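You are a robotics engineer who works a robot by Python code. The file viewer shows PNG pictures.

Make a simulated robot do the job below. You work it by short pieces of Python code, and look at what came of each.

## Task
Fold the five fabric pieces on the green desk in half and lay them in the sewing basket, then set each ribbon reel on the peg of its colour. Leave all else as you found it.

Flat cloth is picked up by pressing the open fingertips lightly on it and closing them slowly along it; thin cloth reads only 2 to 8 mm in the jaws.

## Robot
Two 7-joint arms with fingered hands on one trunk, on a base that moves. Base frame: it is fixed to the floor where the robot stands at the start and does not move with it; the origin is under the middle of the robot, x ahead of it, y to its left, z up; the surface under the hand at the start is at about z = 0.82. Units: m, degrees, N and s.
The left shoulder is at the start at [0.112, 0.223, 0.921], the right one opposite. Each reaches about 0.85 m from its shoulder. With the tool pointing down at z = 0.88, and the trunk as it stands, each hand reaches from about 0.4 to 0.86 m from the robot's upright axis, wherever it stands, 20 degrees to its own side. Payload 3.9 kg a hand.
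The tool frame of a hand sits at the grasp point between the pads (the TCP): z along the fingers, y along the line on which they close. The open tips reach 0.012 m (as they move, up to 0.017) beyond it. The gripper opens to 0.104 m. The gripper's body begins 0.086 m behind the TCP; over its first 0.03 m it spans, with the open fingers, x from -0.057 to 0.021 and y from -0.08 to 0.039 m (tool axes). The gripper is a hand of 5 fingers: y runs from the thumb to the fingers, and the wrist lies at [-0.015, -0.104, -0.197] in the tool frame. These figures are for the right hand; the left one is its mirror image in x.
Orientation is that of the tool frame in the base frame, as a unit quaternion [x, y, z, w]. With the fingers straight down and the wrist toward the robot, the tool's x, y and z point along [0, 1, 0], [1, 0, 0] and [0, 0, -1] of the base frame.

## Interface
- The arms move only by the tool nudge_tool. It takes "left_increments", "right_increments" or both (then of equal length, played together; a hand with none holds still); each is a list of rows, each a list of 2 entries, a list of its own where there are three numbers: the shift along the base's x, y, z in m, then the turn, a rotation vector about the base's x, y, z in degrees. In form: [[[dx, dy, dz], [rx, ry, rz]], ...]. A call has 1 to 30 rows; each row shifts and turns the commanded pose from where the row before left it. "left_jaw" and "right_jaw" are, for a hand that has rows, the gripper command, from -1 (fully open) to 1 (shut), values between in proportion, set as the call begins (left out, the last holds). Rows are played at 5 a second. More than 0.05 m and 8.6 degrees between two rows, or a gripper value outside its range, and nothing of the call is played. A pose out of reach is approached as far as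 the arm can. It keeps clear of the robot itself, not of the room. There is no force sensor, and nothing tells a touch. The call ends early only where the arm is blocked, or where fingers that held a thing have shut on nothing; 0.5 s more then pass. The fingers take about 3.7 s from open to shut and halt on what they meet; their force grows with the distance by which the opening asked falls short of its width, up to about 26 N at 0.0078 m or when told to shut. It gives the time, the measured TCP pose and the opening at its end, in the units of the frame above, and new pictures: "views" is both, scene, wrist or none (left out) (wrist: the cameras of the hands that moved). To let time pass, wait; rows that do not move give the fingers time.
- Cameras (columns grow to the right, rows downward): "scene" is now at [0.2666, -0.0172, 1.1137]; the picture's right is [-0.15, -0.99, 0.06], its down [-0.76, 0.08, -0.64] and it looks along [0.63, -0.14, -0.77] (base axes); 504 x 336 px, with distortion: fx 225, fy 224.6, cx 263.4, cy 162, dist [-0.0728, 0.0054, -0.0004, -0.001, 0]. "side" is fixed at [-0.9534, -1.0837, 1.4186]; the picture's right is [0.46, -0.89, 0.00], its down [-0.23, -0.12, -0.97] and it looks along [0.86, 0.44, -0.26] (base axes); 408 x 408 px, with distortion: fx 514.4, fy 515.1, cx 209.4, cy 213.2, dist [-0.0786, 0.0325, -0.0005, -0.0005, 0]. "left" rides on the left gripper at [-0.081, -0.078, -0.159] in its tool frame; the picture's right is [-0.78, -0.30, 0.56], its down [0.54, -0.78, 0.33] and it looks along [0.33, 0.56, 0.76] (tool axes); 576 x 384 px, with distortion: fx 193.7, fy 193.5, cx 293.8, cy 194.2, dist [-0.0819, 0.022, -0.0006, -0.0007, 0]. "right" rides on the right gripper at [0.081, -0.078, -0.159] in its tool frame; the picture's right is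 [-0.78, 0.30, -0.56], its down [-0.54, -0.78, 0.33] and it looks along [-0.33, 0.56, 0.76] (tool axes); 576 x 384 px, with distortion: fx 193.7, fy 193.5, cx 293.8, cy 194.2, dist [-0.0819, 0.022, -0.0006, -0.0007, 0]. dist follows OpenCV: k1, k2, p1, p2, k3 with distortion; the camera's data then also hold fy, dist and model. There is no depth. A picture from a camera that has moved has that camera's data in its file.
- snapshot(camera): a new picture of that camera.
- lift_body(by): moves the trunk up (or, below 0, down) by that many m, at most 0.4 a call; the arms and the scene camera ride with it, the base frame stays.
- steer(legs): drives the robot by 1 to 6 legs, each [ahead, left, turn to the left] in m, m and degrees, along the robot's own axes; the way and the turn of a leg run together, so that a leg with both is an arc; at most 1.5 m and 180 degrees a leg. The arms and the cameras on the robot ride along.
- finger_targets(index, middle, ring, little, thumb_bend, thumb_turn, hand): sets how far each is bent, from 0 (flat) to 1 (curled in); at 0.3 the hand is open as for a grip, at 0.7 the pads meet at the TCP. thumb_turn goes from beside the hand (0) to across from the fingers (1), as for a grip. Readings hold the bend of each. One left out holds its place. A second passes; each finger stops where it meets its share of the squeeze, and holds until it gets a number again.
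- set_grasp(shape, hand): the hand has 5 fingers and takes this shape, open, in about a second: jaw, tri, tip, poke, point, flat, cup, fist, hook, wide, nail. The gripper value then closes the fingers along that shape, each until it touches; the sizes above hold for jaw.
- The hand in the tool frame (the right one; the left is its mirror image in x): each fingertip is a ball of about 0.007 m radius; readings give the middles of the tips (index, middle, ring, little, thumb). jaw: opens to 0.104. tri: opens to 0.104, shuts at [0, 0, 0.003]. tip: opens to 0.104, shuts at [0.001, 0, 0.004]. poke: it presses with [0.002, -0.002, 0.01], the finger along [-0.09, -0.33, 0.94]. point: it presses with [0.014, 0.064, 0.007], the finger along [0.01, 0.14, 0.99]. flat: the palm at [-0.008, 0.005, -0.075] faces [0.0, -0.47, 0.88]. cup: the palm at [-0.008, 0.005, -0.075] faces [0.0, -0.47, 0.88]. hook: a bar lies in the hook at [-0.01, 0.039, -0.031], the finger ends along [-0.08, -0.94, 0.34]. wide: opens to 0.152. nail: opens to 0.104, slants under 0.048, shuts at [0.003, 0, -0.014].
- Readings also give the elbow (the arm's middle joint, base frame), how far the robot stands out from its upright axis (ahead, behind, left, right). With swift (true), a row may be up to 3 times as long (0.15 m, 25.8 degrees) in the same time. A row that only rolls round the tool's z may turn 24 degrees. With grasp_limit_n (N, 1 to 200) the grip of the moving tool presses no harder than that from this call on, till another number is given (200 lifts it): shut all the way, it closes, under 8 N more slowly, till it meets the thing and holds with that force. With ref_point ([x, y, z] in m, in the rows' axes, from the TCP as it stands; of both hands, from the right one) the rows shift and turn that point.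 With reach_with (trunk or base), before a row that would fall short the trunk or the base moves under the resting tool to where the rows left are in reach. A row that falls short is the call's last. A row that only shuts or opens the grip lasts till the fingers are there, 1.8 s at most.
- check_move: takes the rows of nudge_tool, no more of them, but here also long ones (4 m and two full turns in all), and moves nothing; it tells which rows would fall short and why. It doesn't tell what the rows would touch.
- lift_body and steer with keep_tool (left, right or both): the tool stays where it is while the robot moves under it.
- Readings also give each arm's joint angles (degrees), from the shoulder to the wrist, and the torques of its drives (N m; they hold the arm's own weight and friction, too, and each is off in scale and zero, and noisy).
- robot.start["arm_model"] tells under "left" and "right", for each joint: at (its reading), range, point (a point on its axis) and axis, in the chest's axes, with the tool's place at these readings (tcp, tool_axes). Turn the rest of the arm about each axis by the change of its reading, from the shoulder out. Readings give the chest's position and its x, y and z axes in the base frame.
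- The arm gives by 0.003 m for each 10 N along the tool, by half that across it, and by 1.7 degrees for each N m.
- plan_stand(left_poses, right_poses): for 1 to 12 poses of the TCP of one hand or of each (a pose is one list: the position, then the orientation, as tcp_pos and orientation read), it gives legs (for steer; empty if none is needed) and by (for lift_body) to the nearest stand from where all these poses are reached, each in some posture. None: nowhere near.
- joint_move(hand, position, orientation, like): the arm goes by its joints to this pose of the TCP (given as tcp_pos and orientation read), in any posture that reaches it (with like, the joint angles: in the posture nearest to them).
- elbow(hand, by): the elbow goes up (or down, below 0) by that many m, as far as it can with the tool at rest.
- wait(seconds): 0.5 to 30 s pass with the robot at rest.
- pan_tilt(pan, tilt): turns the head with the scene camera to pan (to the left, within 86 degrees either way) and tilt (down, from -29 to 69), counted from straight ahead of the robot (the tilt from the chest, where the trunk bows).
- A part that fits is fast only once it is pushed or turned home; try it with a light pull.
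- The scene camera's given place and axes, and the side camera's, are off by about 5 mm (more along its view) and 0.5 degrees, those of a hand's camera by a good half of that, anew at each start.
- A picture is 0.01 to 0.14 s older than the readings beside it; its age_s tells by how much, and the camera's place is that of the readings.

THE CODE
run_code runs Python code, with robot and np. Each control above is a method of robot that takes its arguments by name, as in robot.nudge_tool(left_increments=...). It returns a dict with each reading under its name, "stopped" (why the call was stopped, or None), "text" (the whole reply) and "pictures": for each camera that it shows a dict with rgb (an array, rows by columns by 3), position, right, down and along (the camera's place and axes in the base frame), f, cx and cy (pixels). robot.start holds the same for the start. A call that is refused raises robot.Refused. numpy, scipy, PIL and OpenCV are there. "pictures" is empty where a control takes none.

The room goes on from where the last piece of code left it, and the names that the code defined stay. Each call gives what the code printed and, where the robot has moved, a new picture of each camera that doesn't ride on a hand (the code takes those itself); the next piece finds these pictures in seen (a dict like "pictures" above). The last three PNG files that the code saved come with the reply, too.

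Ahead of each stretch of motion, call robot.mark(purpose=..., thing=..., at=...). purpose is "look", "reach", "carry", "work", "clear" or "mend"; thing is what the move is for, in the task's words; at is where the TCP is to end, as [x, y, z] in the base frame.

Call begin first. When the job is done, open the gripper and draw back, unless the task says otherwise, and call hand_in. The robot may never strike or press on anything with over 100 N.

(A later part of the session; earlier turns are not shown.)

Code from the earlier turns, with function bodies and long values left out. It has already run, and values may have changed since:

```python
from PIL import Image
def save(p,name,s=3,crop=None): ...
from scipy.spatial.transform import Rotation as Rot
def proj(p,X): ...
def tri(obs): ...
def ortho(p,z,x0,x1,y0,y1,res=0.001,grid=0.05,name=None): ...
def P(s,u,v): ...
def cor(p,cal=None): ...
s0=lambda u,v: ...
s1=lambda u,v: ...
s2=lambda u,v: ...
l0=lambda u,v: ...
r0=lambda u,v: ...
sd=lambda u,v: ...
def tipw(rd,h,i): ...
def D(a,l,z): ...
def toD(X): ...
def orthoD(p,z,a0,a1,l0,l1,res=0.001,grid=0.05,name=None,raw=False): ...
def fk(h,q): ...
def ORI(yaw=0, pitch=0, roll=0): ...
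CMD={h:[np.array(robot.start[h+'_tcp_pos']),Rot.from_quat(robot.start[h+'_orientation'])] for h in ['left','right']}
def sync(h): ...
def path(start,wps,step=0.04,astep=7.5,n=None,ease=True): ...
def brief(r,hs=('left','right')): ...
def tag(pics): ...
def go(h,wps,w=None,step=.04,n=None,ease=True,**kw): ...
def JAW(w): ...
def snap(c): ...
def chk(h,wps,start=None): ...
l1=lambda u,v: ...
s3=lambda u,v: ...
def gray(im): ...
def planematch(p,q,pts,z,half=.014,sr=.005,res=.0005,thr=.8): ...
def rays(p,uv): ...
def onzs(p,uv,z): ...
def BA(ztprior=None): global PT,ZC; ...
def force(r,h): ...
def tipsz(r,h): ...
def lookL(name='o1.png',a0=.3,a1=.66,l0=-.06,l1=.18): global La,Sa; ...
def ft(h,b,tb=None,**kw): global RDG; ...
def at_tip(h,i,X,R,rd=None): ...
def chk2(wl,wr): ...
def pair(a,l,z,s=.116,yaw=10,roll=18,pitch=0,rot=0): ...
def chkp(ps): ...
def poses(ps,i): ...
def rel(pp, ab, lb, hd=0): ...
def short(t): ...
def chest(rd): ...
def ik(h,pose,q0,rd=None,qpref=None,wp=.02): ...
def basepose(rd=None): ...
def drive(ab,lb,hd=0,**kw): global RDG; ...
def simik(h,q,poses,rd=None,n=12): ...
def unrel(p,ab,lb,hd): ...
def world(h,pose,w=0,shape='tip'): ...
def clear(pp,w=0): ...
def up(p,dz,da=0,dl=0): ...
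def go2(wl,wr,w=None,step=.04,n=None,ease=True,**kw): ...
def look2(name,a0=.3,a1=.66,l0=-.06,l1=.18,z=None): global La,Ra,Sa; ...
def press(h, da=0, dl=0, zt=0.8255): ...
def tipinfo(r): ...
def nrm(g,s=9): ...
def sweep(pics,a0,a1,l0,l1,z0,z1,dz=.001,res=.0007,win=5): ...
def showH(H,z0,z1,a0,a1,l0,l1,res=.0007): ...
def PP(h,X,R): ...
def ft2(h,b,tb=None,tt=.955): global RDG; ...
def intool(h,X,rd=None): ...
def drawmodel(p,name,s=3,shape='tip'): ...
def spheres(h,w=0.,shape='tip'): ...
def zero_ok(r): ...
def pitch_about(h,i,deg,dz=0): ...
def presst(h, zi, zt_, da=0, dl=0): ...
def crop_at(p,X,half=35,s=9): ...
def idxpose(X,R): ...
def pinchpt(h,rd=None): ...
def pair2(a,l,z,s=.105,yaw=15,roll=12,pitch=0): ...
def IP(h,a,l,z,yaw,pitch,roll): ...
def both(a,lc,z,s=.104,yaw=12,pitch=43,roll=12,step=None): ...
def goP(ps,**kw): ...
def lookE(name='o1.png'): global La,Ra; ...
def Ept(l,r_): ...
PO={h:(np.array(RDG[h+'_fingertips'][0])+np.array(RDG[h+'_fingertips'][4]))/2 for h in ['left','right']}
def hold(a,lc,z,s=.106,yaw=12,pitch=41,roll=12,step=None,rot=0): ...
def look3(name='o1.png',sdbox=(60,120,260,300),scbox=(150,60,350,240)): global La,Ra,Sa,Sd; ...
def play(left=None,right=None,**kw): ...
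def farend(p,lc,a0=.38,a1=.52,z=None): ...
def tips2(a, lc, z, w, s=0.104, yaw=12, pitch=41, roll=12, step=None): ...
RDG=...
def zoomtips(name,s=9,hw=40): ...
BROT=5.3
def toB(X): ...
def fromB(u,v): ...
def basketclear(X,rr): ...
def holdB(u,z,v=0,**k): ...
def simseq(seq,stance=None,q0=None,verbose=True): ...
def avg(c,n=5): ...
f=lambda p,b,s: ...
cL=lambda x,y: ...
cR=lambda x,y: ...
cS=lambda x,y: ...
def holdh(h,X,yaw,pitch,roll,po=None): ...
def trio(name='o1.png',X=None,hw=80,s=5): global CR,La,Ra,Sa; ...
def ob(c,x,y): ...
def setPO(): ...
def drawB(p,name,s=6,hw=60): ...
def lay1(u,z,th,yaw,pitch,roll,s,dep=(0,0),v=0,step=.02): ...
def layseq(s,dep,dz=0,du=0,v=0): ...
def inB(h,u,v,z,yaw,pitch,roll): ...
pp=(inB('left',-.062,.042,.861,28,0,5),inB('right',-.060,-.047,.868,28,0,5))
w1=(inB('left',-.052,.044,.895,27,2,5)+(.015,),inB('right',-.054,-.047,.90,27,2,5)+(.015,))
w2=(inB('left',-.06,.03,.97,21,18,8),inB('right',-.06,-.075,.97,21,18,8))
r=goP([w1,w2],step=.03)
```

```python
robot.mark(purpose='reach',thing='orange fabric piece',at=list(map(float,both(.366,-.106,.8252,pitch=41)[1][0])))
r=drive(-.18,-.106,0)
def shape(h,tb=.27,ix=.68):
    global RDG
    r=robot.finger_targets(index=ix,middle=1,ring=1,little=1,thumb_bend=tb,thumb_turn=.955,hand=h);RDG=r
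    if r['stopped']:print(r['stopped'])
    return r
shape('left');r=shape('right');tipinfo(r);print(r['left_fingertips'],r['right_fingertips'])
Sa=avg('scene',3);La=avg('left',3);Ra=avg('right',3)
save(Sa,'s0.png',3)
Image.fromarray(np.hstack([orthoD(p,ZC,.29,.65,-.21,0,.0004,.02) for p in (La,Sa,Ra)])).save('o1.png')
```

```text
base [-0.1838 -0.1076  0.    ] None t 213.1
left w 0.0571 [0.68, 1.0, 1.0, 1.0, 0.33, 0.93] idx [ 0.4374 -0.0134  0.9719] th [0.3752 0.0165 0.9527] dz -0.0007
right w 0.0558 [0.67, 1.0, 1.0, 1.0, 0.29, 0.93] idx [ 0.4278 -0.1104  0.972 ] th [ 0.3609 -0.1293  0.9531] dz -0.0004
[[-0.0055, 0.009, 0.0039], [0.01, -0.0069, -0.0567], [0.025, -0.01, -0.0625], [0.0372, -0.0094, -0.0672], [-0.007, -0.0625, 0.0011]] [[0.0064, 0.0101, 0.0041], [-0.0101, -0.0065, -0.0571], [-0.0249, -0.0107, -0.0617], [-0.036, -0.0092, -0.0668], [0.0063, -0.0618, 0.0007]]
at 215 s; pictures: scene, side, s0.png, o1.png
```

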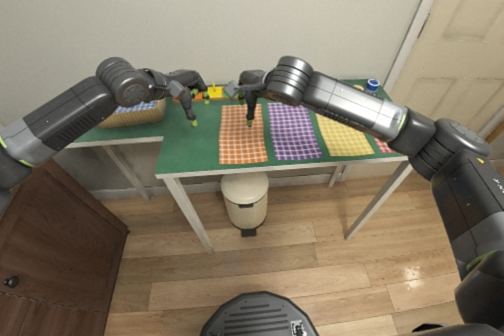

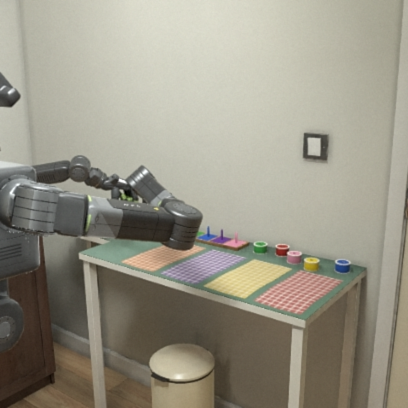

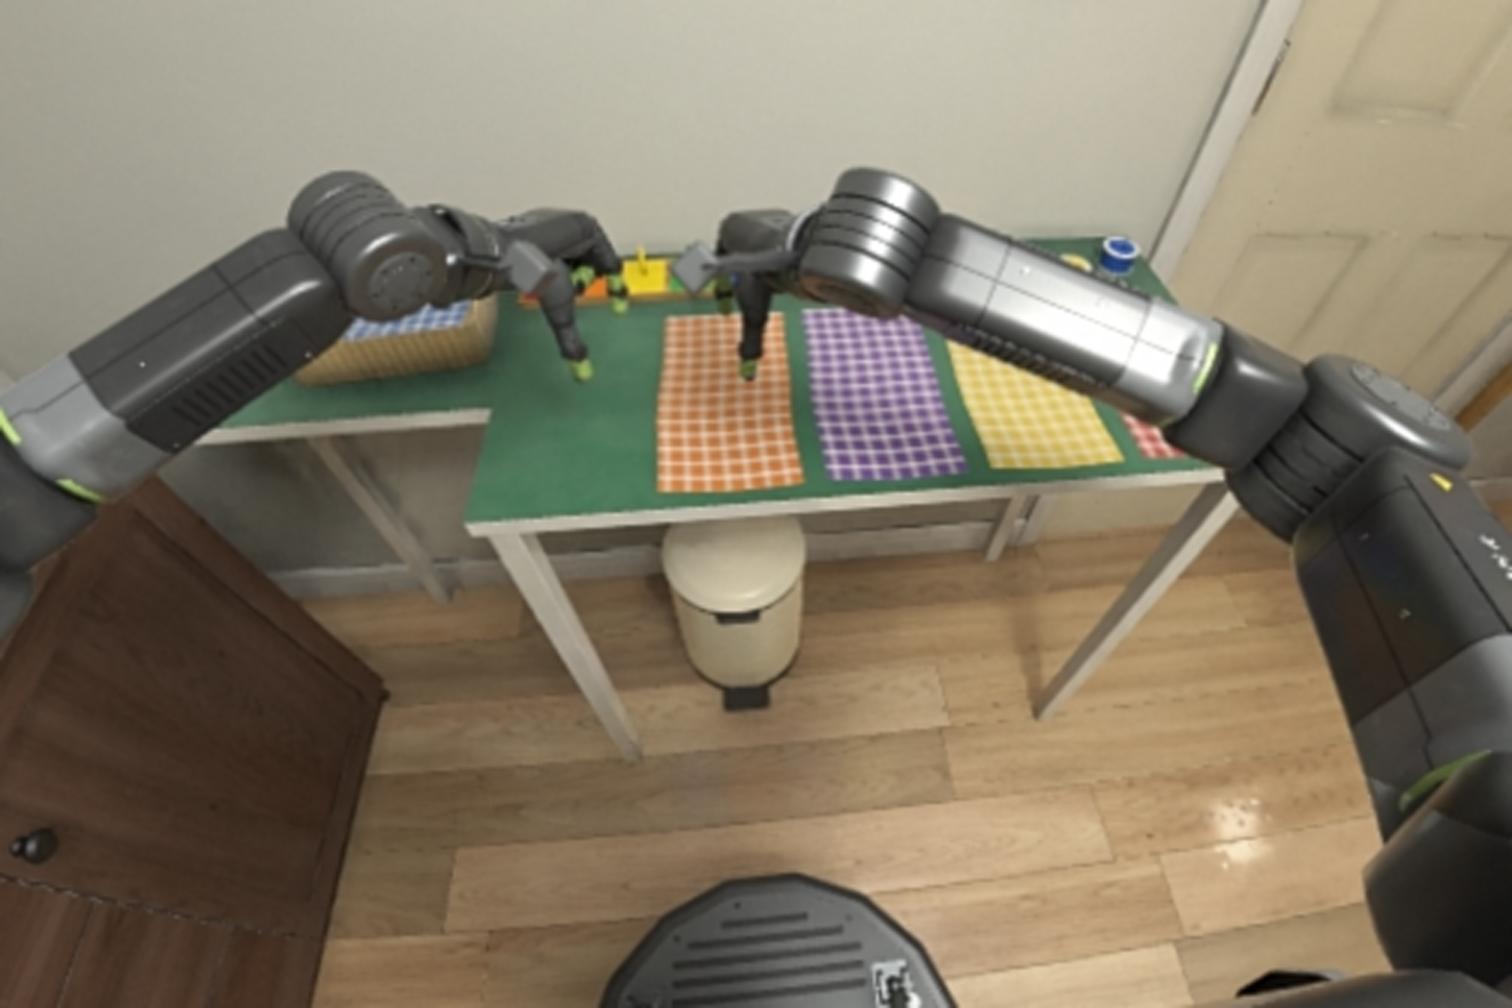

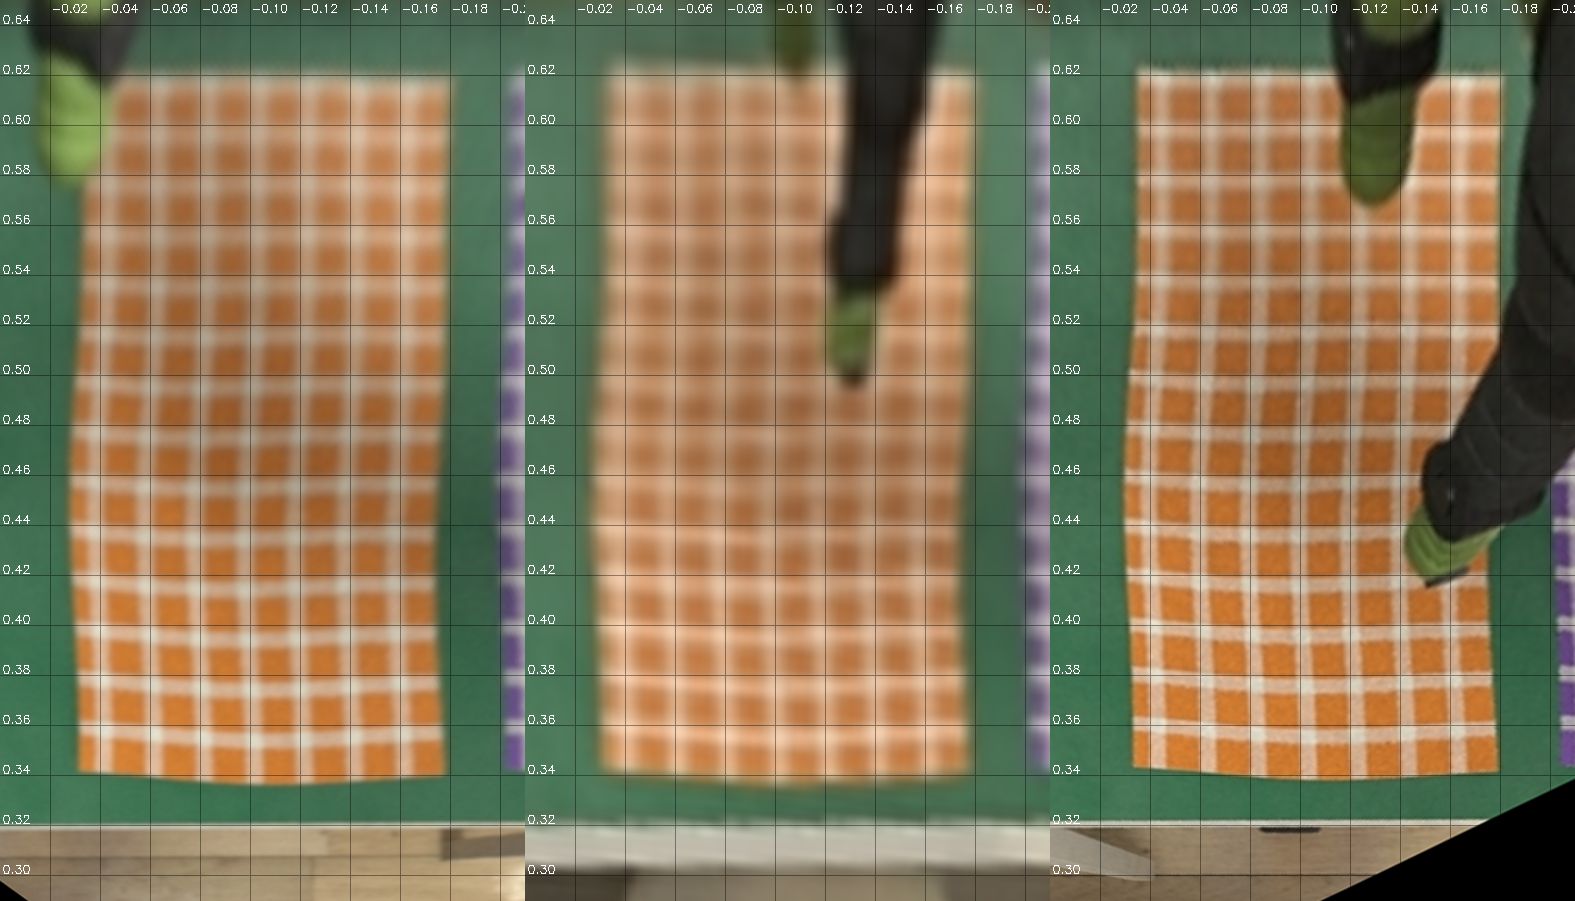

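```python
LC=-.105
def pressdrag(lc,near,edge):
    a0=near+.025
    ps=[both(a0-.008,lc,.885,pitch=41),both(a0-.001,lc,.838,pitch=41,step=.025),both(a0,lc,.8252,pitch=41,step=.008)]
    for p in ps: print(clear(tuple(q[:2] for q in p),.05))
    r=goP(ps,quiet=True);tipinfo(r)
    if not zero_ok(r):return r
    r=goP([both(edge-.0003,lc,.8252,pitch=41,step=.009)],quiet=True);tipinfo(r);zero_ok(r)
    return r
simseq([both(.358,LC,.885,pitch=41),both(.321,LC,.8252,pitch=41)])
r=pressdrag(LC,.341,.321);brief(r)
lookE('o1.png');look2('o2.png',.26,.62,LC-.12,LC+.12)
```

```text
l q[36, 37, -58, 113, -16, -42, 74] e0.000 el[-0.0, 0.3, 0.93] lamp0.53 r q[43, 41, -67, 113, -20, -44, 85] e0.000 el[0.02, -0.53, 0.96] | hands 0.067 (23, 23) basket L 0.250(13) R 0.383(5) low 0.871 wall 0.394
 l q[24, 36, -56, 112, -31, -38, 80] e0.000 el[-0.05, 0.3, 0.9] lamp0.56 r q[32, 41, -66, 112, -34, -41, 92] e0.000 el[-0.02, -0.52, 0.93] | hands 0.067 (23, 23) basket L 0.275(13) R 0.403(6) low 0.811 wall 0.431
hands 0.067 (23, 23) basket L 0.250(13) R 0.371(5) low 0.857 wall 0.386
hands 0.067 (23, 23) basket L 0.242(13) R 0.367(5) low 0.810 wall 0.379
hands 0.067 (23, 23) basket L 0.241(13) R 0.366(5) low 0.797 wall 0.378
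left w 0.0575 [0.68, 1.0, 1.0, 1.0, 0.33, 0.93] idx [ 0.3657 -0.0533  0.8273] th [ 0.3109 -0.0424  0.7817] dz 0.0013
right w 0.0575 [0.67, 1.0, 1.0, 1.0, 0.34, 0.94] idx [ 0.3668 -0.1562  0.8274] th [ 0.3112 -0.1676  0.7814] dz 0.0015
left w 0.0585 [0.66, 1.0, 1.0, 1.0, 0.33, 0.93] idx [ 0.3232 -0.0536  0.8262] th [ 0.266  -0.0418  0.781 ] dz 0.0006
right w 0.0598 [0.65, 1.0, 1.0, 1.0, 0.34, 0.94] idx [ 0.3241 -0.1567  0.8274] th [ 0.2657 -0.1681  0.7804] dz 0.0005
left t 219.5 desk [ 0.3138 -0.0447  0.8218] err [-0.0001  0.      0.0006] rot [-0.1 -0.1 -0. ] w 0.0585 q [24.6, 36.3, -56.5, 111.5, -31.3, -37.7, 81.0] elb [-0.05  0.3   0.9 ]
right t 219.5 desk [ 0.3136 -0.1656  0.8217] err [-0.0003 -0.0003  0.0005] rot [ 0.3 -0.1 -0.2] w 0.0598 q [31.6, 40.3, -65.8, 111.8, -34.7, -41.5, 91.3] elb [-0.02 -0.52  0.93]
at 220 s; pictures: scene, side, o1.png, o2.png
```

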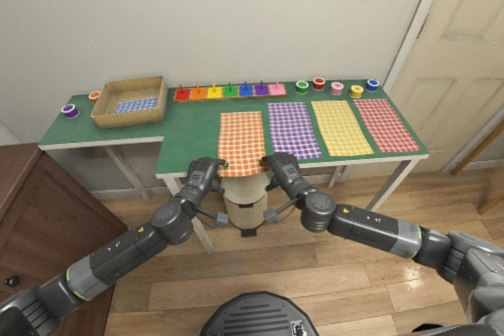

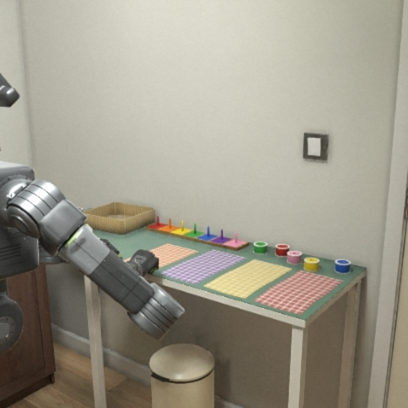

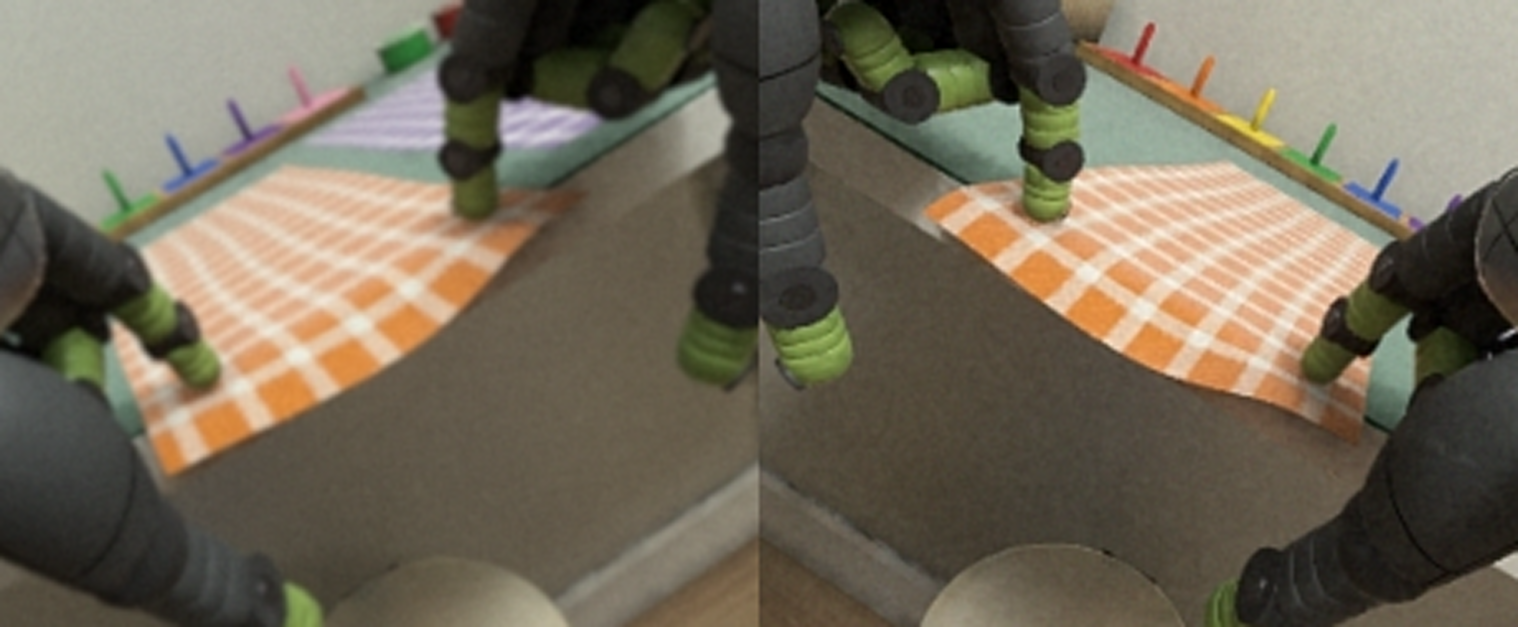

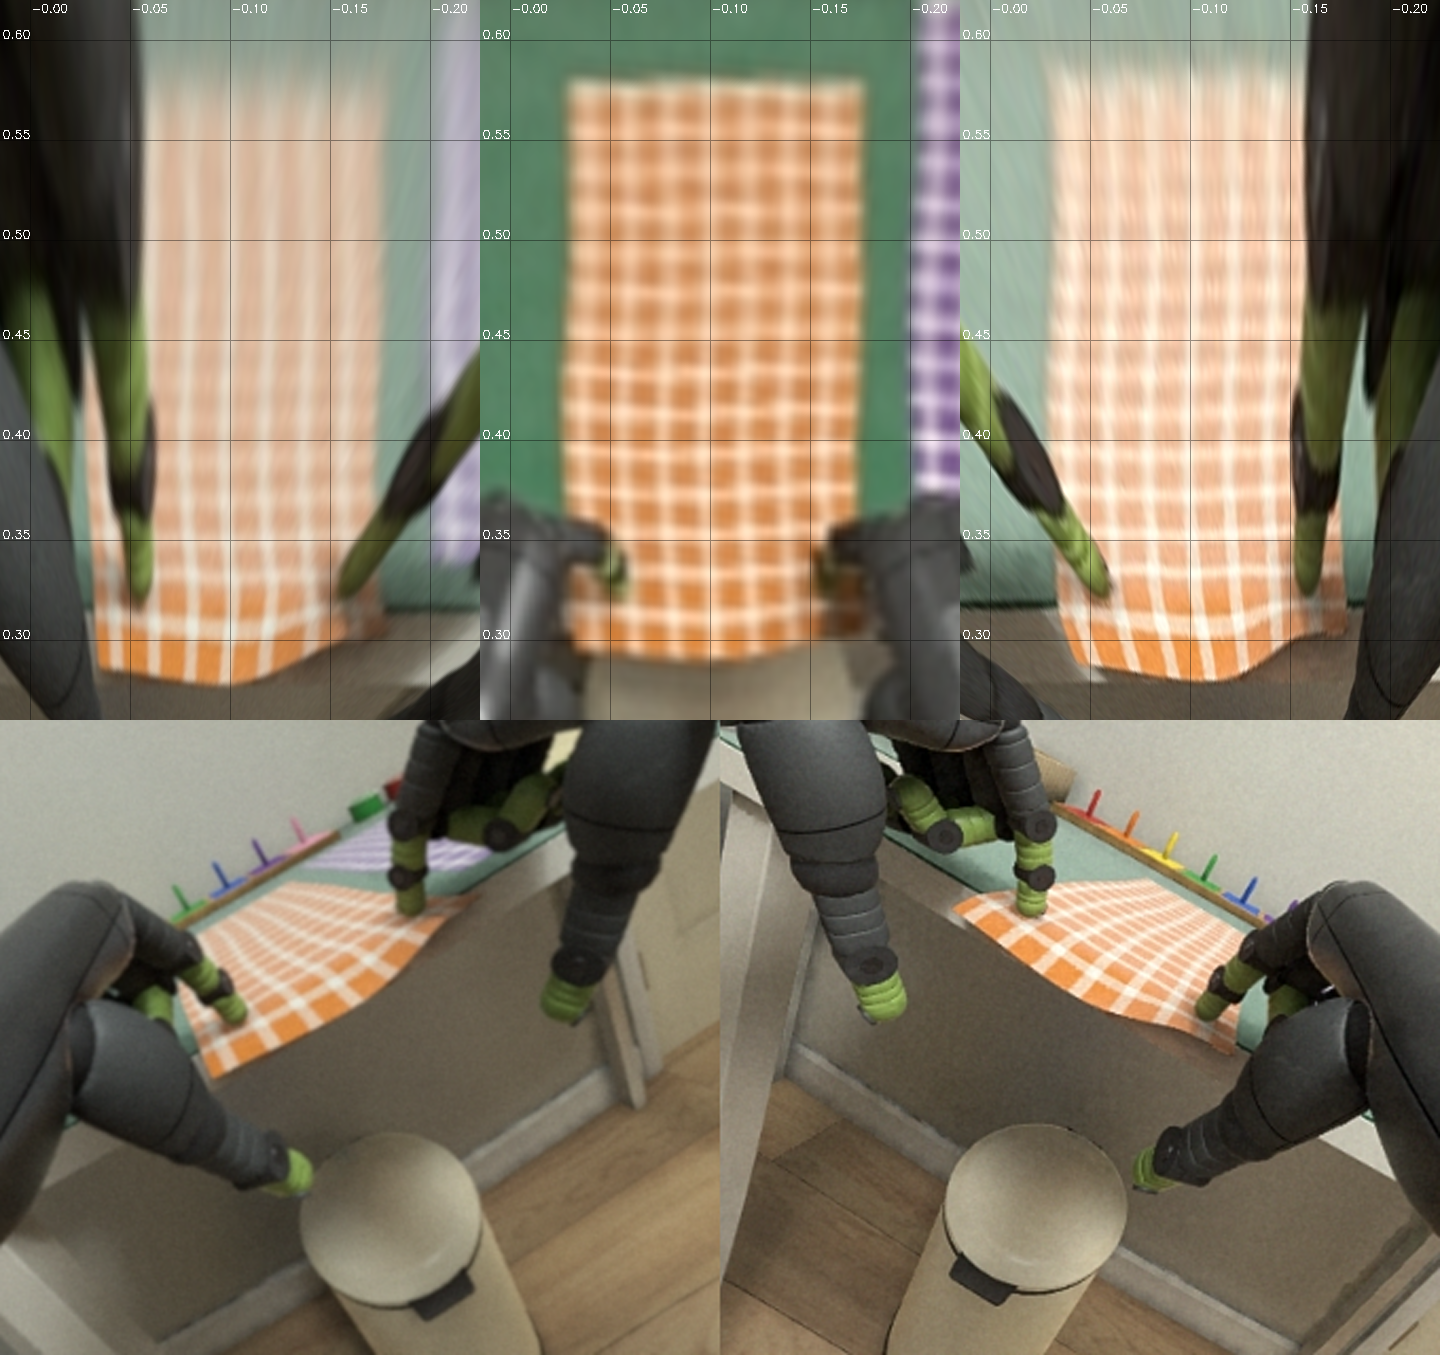

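```python
ft2('left',.68,.77);r=ft2('right',.68,.77);tipinfo(r);print(r['left_fingertips'],r['right_fingertips'])
lookE('o1.png');zoomtips('o2.png',9,32)
```

```text
left w 0.0 [0.64, 1.0, 1.0, 1.0, 0.75, 0.99] idx [ 0.3238 -0.0541  0.8266] th [ 0.3119 -0.0513  0.8229] dz -0.0002
right w 0.0 [0.64, 1.0, 1.0, 1.0, 0.73, 0.99] idx [ 0.3253 -0.1564  0.8275] th [ 0.3122 -0.1595  0.8228] dz 0.0
[[-0.0064, 0.0126, 0.005], [0.01, -0.0069, -0.0567], [0.025, -0.01, -0.0625], [0.0372, -0.0094, -0.0672], [-0.0072, 0.0009, -0.0002]] [[0.0059, 0.0137, 0.005], [-0.0101, -0.0065, -0.0571], [-0.0249, -0.0107, -0.0617], [-0.036, -0.0092, -0.0668], [0.0067, 0.0005, -0.0002]]
at 223 s; pictures: scene, side, o1.png, o2.png
```

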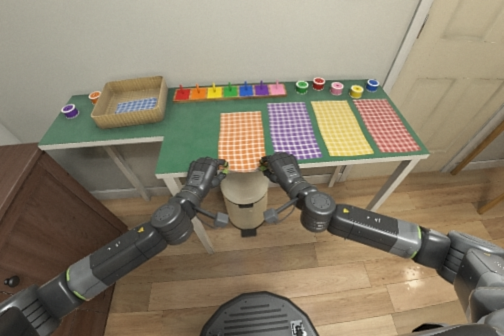

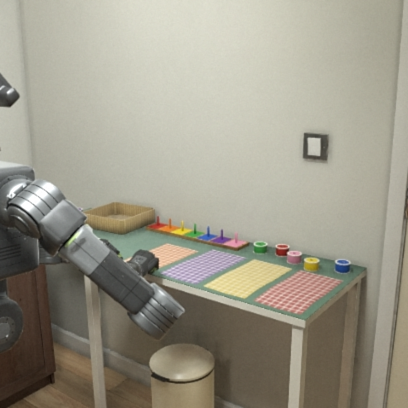

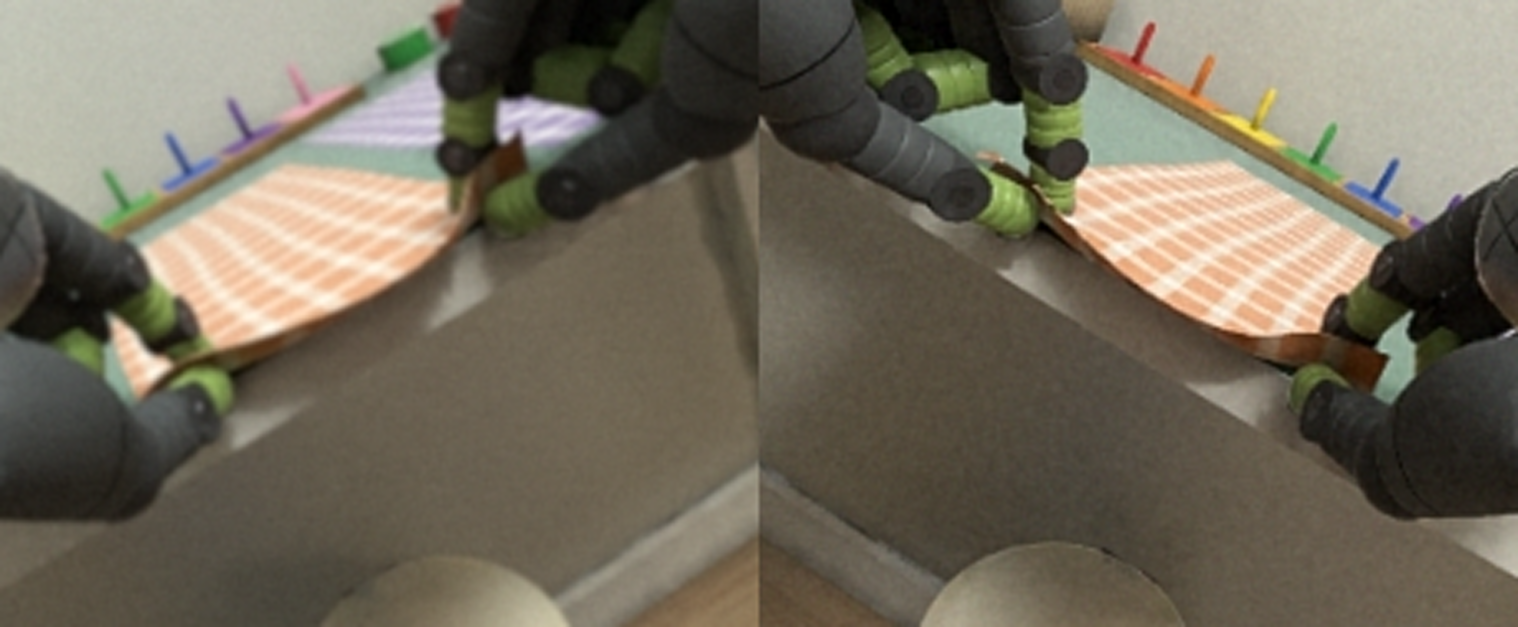

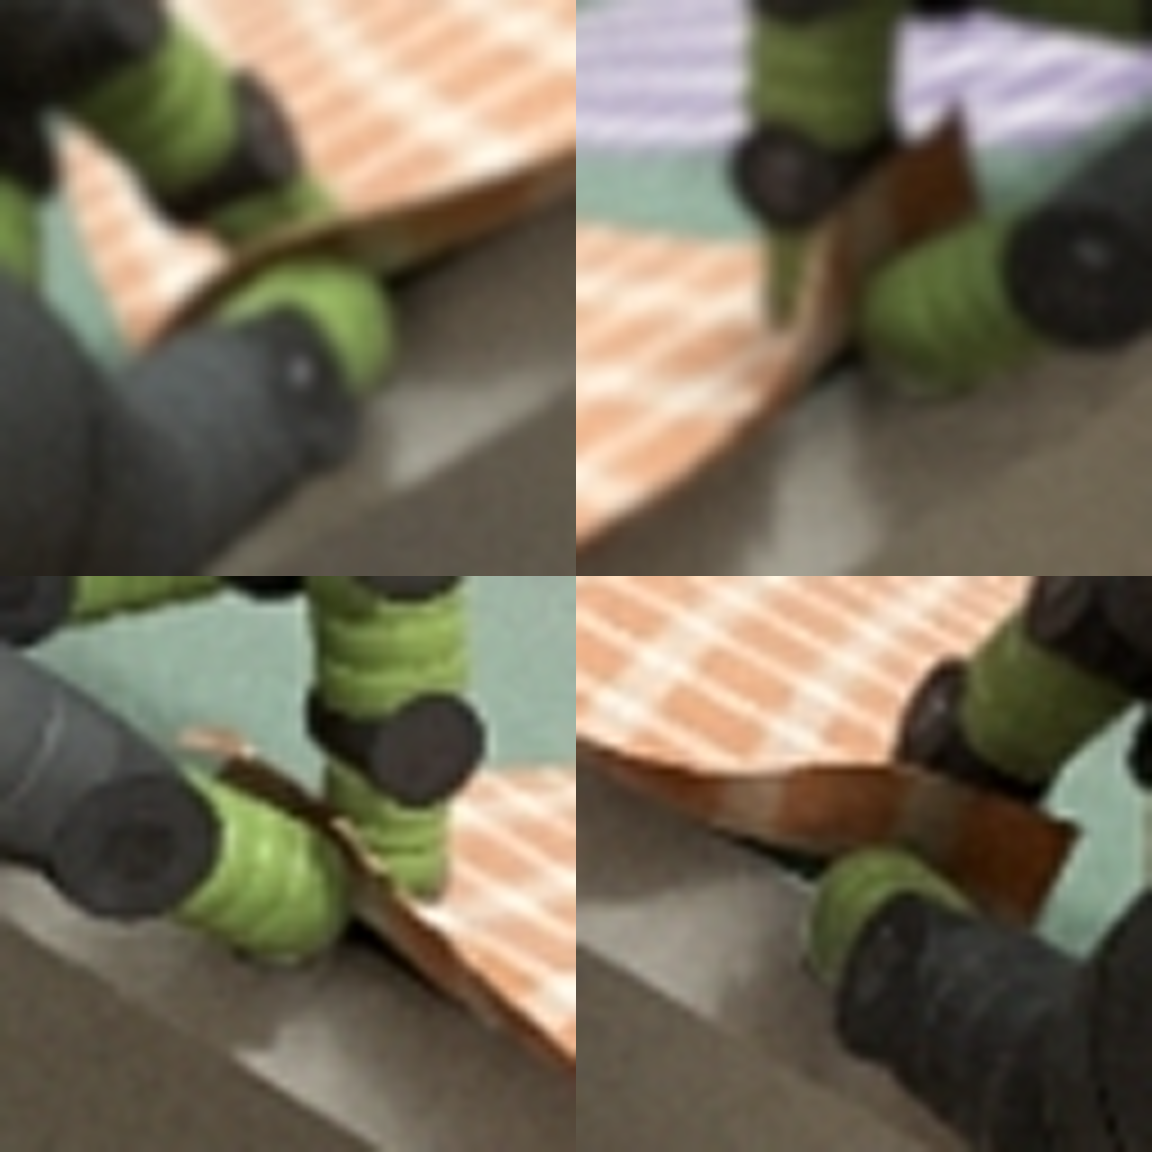

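```python
setPO();print(PO)
pull=[hold(.30,LC,.848,s=.104,step=.02),hold(.255,LC,.885,s=.103,step=.025),hold(.212,LC,.912,s=.103,pitch=38,step=.02)]
simseq(pull)
robot.mark(purpose='work',thing='orange fabric piece',at=list(map(float,hold(.406,LC,.837,yaw=17,pitch=-10)[1][0])))
r=goP(pull);zero_ok(r)
print(farend(snap('scene'),LC))
look2('o2.png',.2,.5,LC-.12,LC+.12)
```

```text
{'left': array([-0.0068,  0.0067,  0.0024]), 'right': array([0.0063, 0.0071, 0.0024])}
 l q[25, 38, -57, 117, -28, -42, 78] e0.000 el[-0.05, 0.31, 0.91] lamp0.55 r q[32, 42, -66, 118, -31, -45, 88] e0.000 el[-0.03, -0.53, 0.93] | hands 0.067 (23, 23) basket L 0.290(13) R 0.413(6) low 0.834 wall 0.449
 l q[24, 41, -58, 130, -26, -51, 75] e0.000 el[-0.06, 0.32, 0.91] lamp0.55 r q[31, 46, -67, 130, -29, -54, 84] e0.000 el[-0.04, -0.55, 0.94] | hands 0.066 (23, 23) basket L 0.330(13) R 0.442(6) low 0.871 wall 0.494
 l q[24, 43, -59, 140, -22, -61, 71] e0.000 el[-0.06, 0.33, 0.92] lamp0.55 r q[32, 47, -68, 141, -24, -63, 79] e0.000 el[-0.04, -0.55, 0.95] | hands 0.064 (23, 23) basket L 0.369(13) R 0.473(6) low 0.900 wall 0.535
left t 224.7 desk [ 0.2076 -0.0448  0.9082] err [-0.      0.0005 -0.0004] rot [-0.1 -0.1  0.2] w 0.0 q [22.5, 42.9, -58.6, 140.6, -22.2, -61.2, 70.8] elb [-0.06  0.33  0.92]
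right t 224.7 desk [ 0.2076 -0.1641  0.9086] err [0.0003 0.0001 0.0002] rot [ 0.2 -0.  -0.1] w 0.0 q [32.0, 47.0, -68.7, 140.9, -24.0, -64.3, 79.6] elb [-0.04 -0.55  0.95]
[np.float64(0.4385), np.float64(0.4415), np.float64(0.4425)]
at 225 s; pictures: scene, side, o2.png
```

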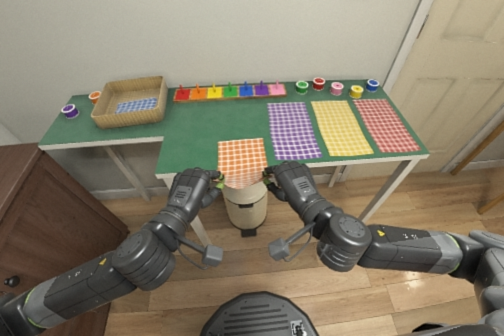

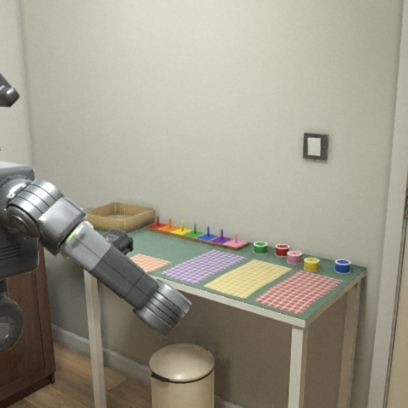

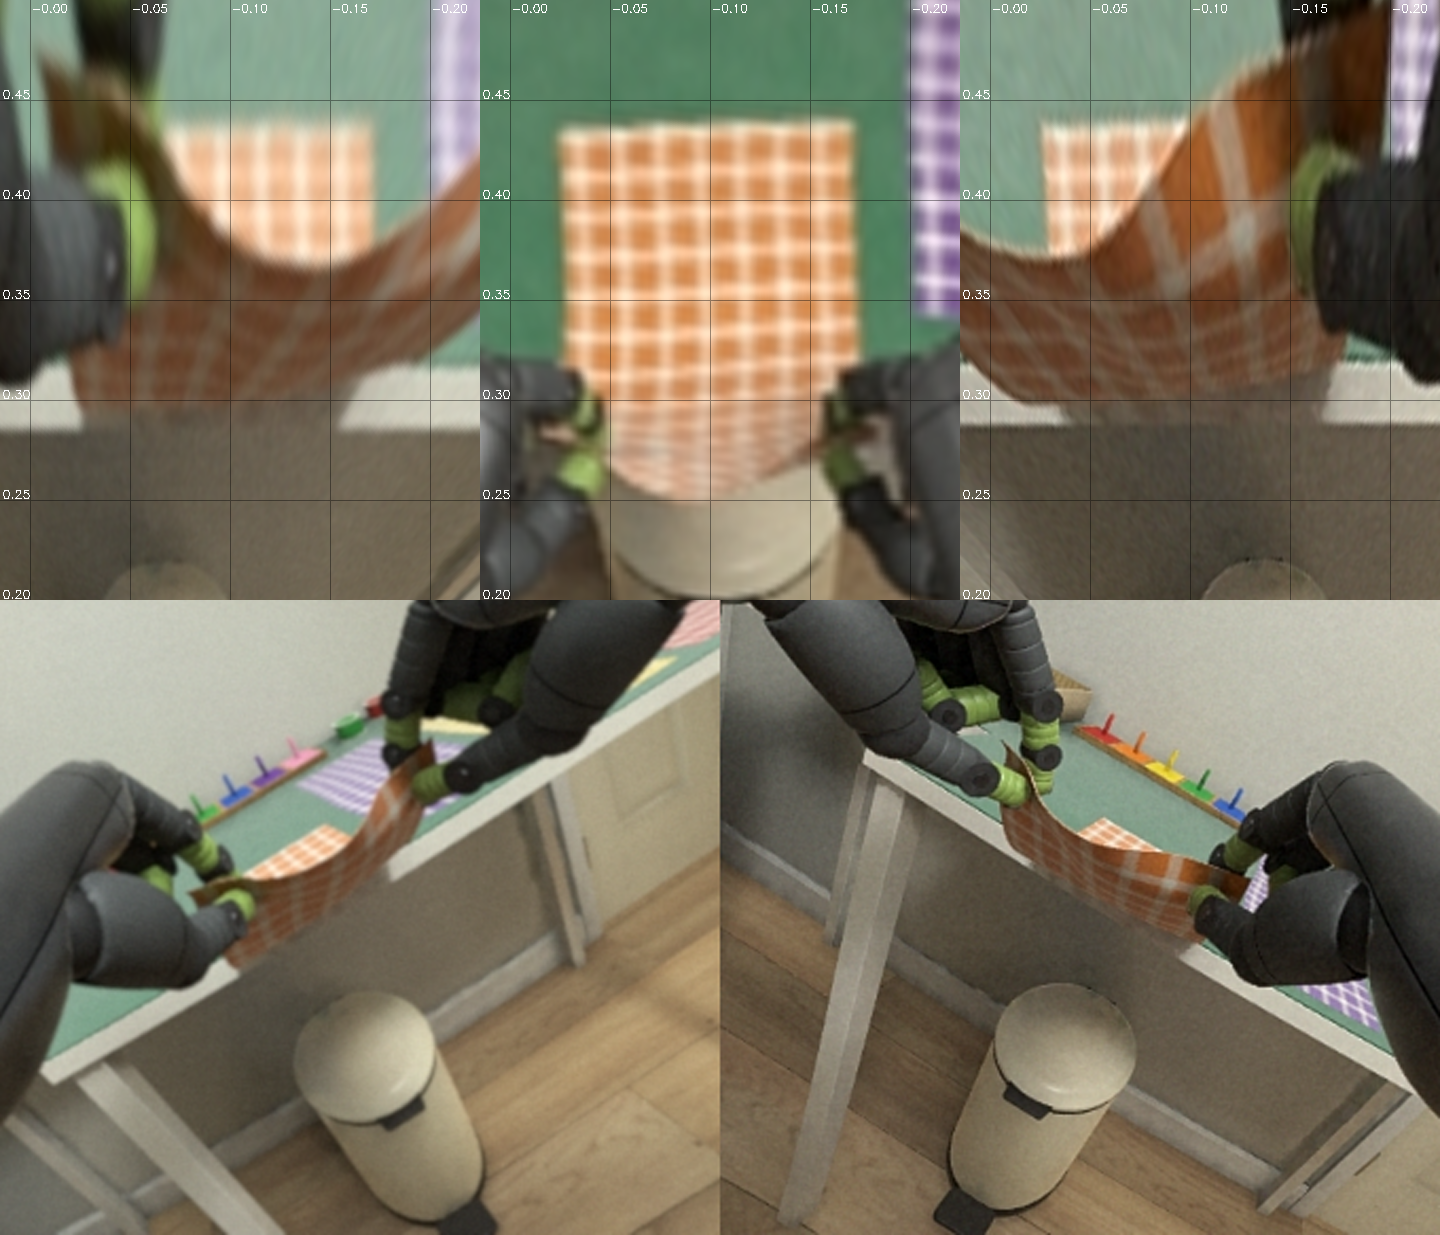

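```python
p2=hold(.212,LC,.931,s=.103,pitch=34,rot=-1.5)
simseq([p2])
r=goP([p2],n=2,ease=False);zero_ok(r)
print(farend(avg('scene',3),LC))
orthoD(avg('scene',3),ZC,.28,.48,LC-.11,LC+.11,.0003,.02,'o1.png')
```

```text
l q[29, 43, -57, 143, -9, -66, 67] e0.000 el[-0.04, 0.33, 0.93] lamp0.53 r q[37, 45, -67, 144, -13, -72, 76] e0.000 el[-0.02, -0.55, 0.96] | hands 0.061 (23, 23) basket L 0.369(13) R 0.475(6) low 0.920 wall 0.531
left t 228.5 desk [ 0.2092 -0.0448  0.9277] err [ 0.0001  0.0003 -0.0003] rot [0.1 0.2 0. ] w 0.0 q [29.0, 43.2, -56.9, 143.1, -8.9, -66.3, 66.6] elb [-0.04  0.33  0.93]
right t 228.5 desk [ 0.2078 -0.1634  0.927 ] err [ 0.0024  0.0005 -0.0009] rot [0.2 0.  0. ] w 0.0 q [36.4, 44.9, -66.6, 143.7, -13.7, -71.8, 75.7] elb [-0.02 -0.54  0.95]
[np.float64(0.427), np.float64(0.429), np.float64(0.429)]
at 228 s; pictures: scene, side, o1.png
```

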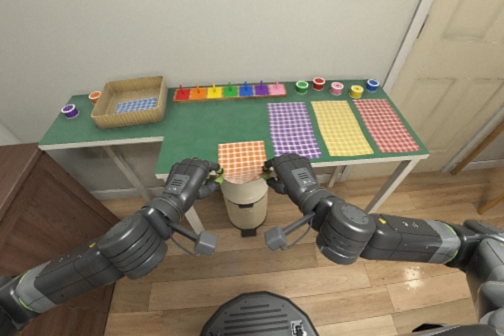

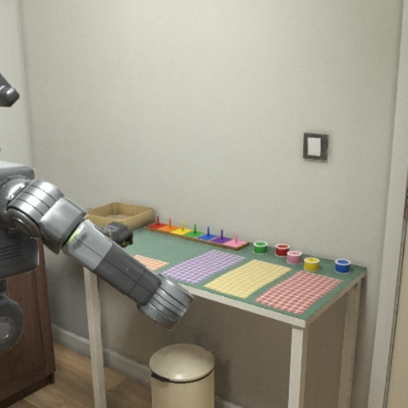

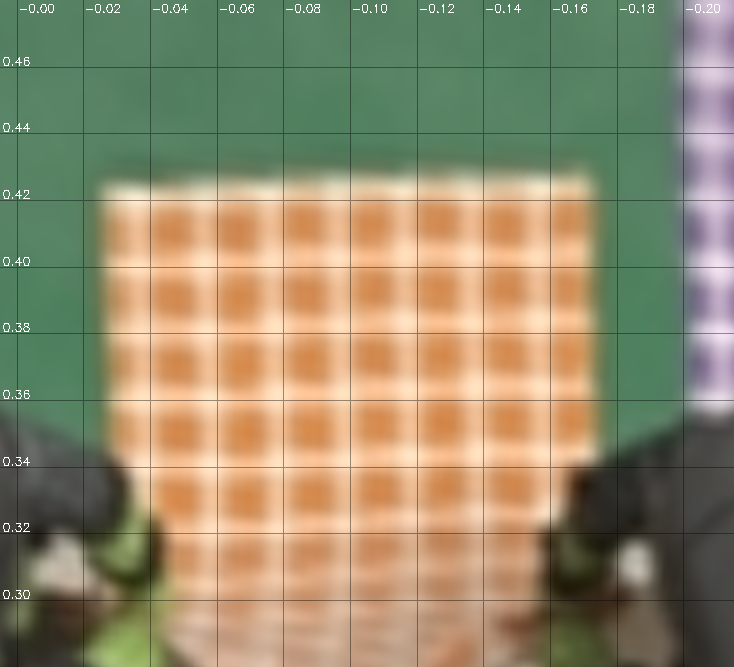

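```python
def foldseq(F,lc0,lc,s=.103,rot=0):
    m=lambda t:lc0+(lc-lc0)*t
    return [hold(F-.137,m(.4),.928,s=s,pitch=27,step=.025),hold(F-.078,m(.8),.896,s=s,pitch=15,yaw=14,step=.02,rot=rot*.5),hold(F-.043,lc,.857,s=s,pitch=4,yaw=15.5,step=.015,rot=rot),hold(F-.021,lc,.837,s=s,pitch=-10,yaw=17,step=.01,rot=rot)]
fs=foldseq(.427,LC,-.100,rot=.8);simseq(fs)
r=goP(fs);zero_ok(r);tipinfo(r)
trio('o1.png',(.37,LC,.83),hw=100,s=4);print(farend(Sa,LC))
```

```text
l q[41, 39, -54, 129, 9, -66, 62] e0.000 el[0.01, 0.31, 0.95] lamp0.51 r q[48, 43, -63, 129, 9, -64, 70] e0.000 el[0.03, -0.53, 0.98] | hands 0.056 (23, 23) basket L 0.302(13) R 0.419(6) low 0.921 wall 0.452
 l q[51, 35, -56, 111, 29, -63, 53] e0.000 el[0.05, 0.3, 0.97] lamp0.50 r q[58, 38, -65, 111, 30, -59, 59] e0.000 el[0.07, -0.51, 1.0] | hands 0.054 (23, 23) basket L 0.245(13) R 0.373(7) low 0.894 wall 0.384
 l q[56, 29, -58, 94, 41, -63, 43] e0.000 el[0.08, 0.27, 0.98] lamp0.51 r q[63, 32, -67, 93, 46, -58, 47] e0.000 el[0.09, -0.48, 1.02] | hands 0.044 (23, 23) basket L 0.206(15) R 0.347(7) low 0.860 wall 0.336
 l q[64, 21, -59, 74, 55, -70, 32] e0.000 el[0.12, 0.22, 1.01] lamp0.54 r q[69, 23, -68, 73, 62, -65, 33] e0.000 el[0.13, -0.44, 1.03] | hands 0.023 (23, 23) basket L 0.185(15) R 0.333(7) low 0.844 wall 0.299
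left t 231.7 desk [ 0.402  -0.0396  0.8382] err [ 0.001   0.     -0.0009] rot [0.1 0.  0.3] w 0.0 q [63.6, 21.8, -59.3, 75.2, 54.6, -70.4, 32.5] elb [0.12 0.23 1.01]
right t 231.7 desk [ 0.4039 -0.1605  0.8388] err [ 0.0015 -0.0008 -0.0005] rot [-0.  -0.2  0. ] w 0.0 q [68.8, 23.4, -68.3, 74.2, 61.0, -65.2, 33.6] elb [ 0.13 -0.44  1.03]
left w 0.0 [0.63, 1.0, 1.0, 1.0, 0.75, 0.99] idx [ 0.4115 -0.0507  0.8319] th [ 0.4012 -0.0467  0.8397] dz -0.0009
right w 0.0 [0.63, 1.0, 1.0, 1.0, 0.74, 0.99] idx [ 0.4145 -0.15    0.8327] th [ 0.4035 -0.1527  0.842 ] dz -0.0005
[np.float64(0.451), np.float64(0.4295), np.float64(0.52)]
at 232 s; pictures: scene, side, o1.png, o1s.png
```

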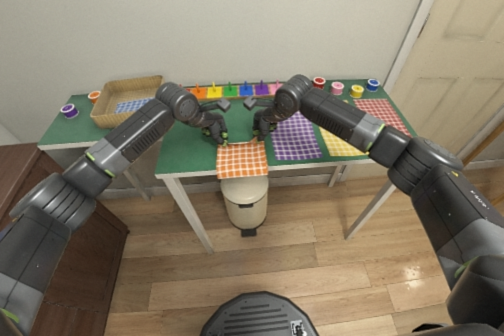

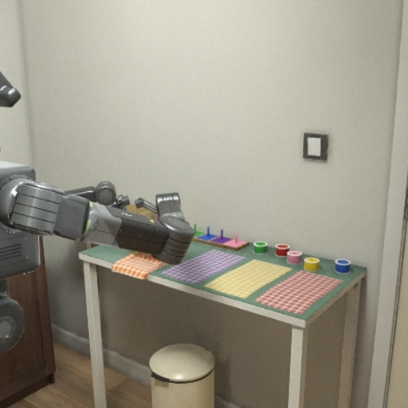

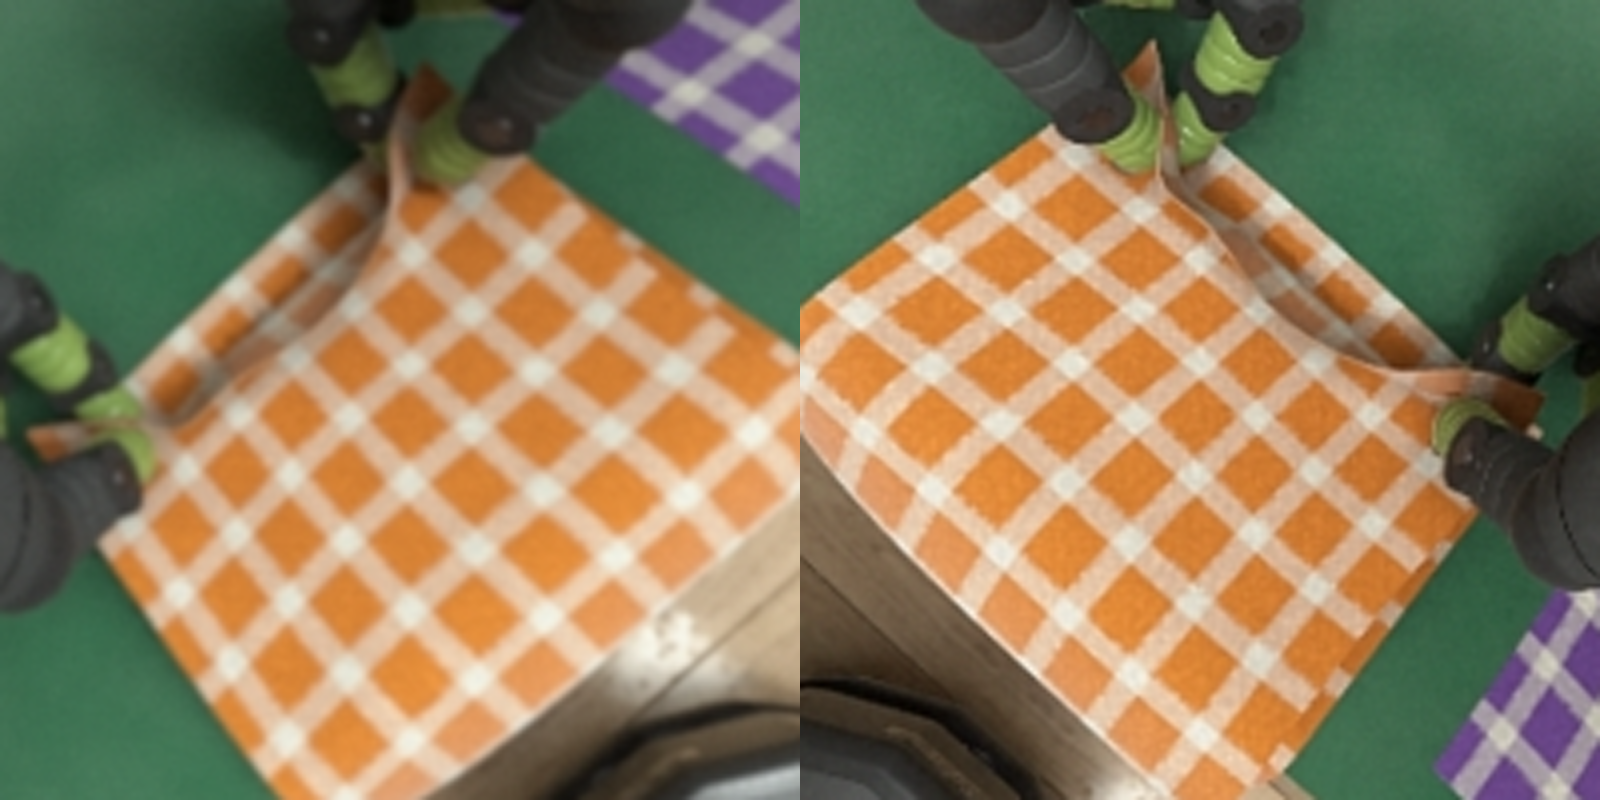

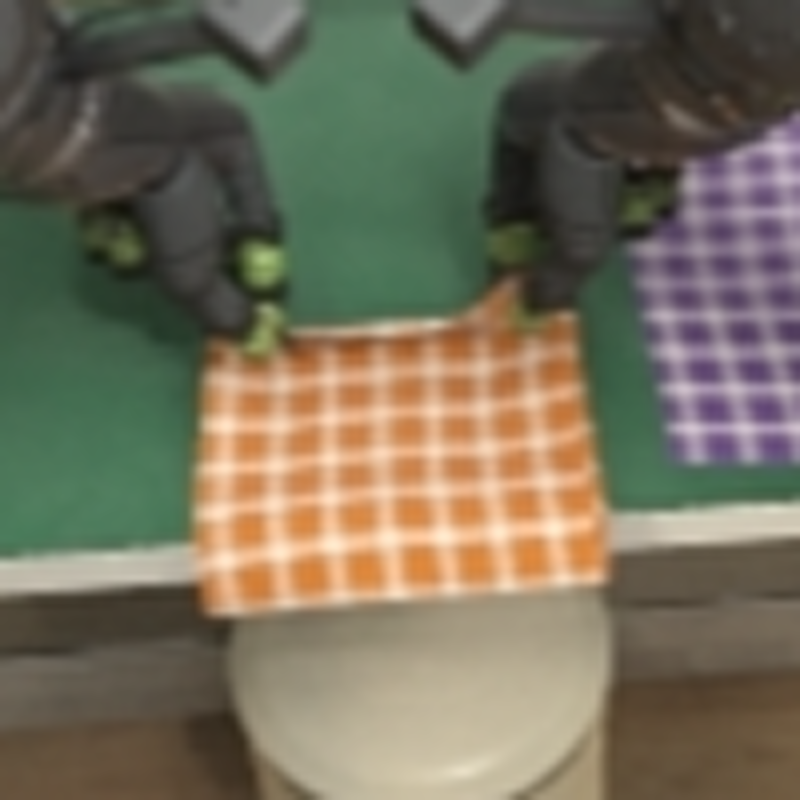

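```python
robot.mark(purpose='clear',thing='orange fabric piece',at=list(map(float,up(CMD['right'],.03,.022)[0])))
ft2('left',.68,.36);r=ft2('right',.68,.36)
wl=[up(CMD['left'],.003,.018)+(.012,),up(CMD['left'],.03,.024)+(.015,)];wr=[up(CMD['right'],.003,.018)+(.012,),up(CMD['right'],.03,.024)+(.015,)]
r=go2(wl,wr);zero_ok(r)
trio('o1.png',(.36,LC,.83),hw=100,s=4);print(farend(Sa,LC))
Sd=avg('side',3);save(Sd,'o2.png',12,(100,245,190,290))
```

```text
left t 236.6 desk [ 0.4252 -0.0399  0.8684] err [ 0.0001 -0.0001 -0.0007] rot [0.1 0.  0.3] w 0.0479 q [67.7, 19.2, -57.8, 69.5, 56.6, -72.3, 29.3] elb [0.13 0.21 1.03]
right t 236.6 desk [ 0.4266 -0.1596  0.8695] err [0.0004 0.0002 0.0002] rot [ 0.  -0.1  0.1] w 0.0483 q [72.4, 20.7, -66.5, 68.4, 63.5, -67.5, 29.8] elb [ 0.14 -0.42  1.05]
[np.float64(0.437), np.float64(0.439), np.float64(0.52)]
at 237 s; pictures: scene, side, o1.png, o1s.png, o2.png
```

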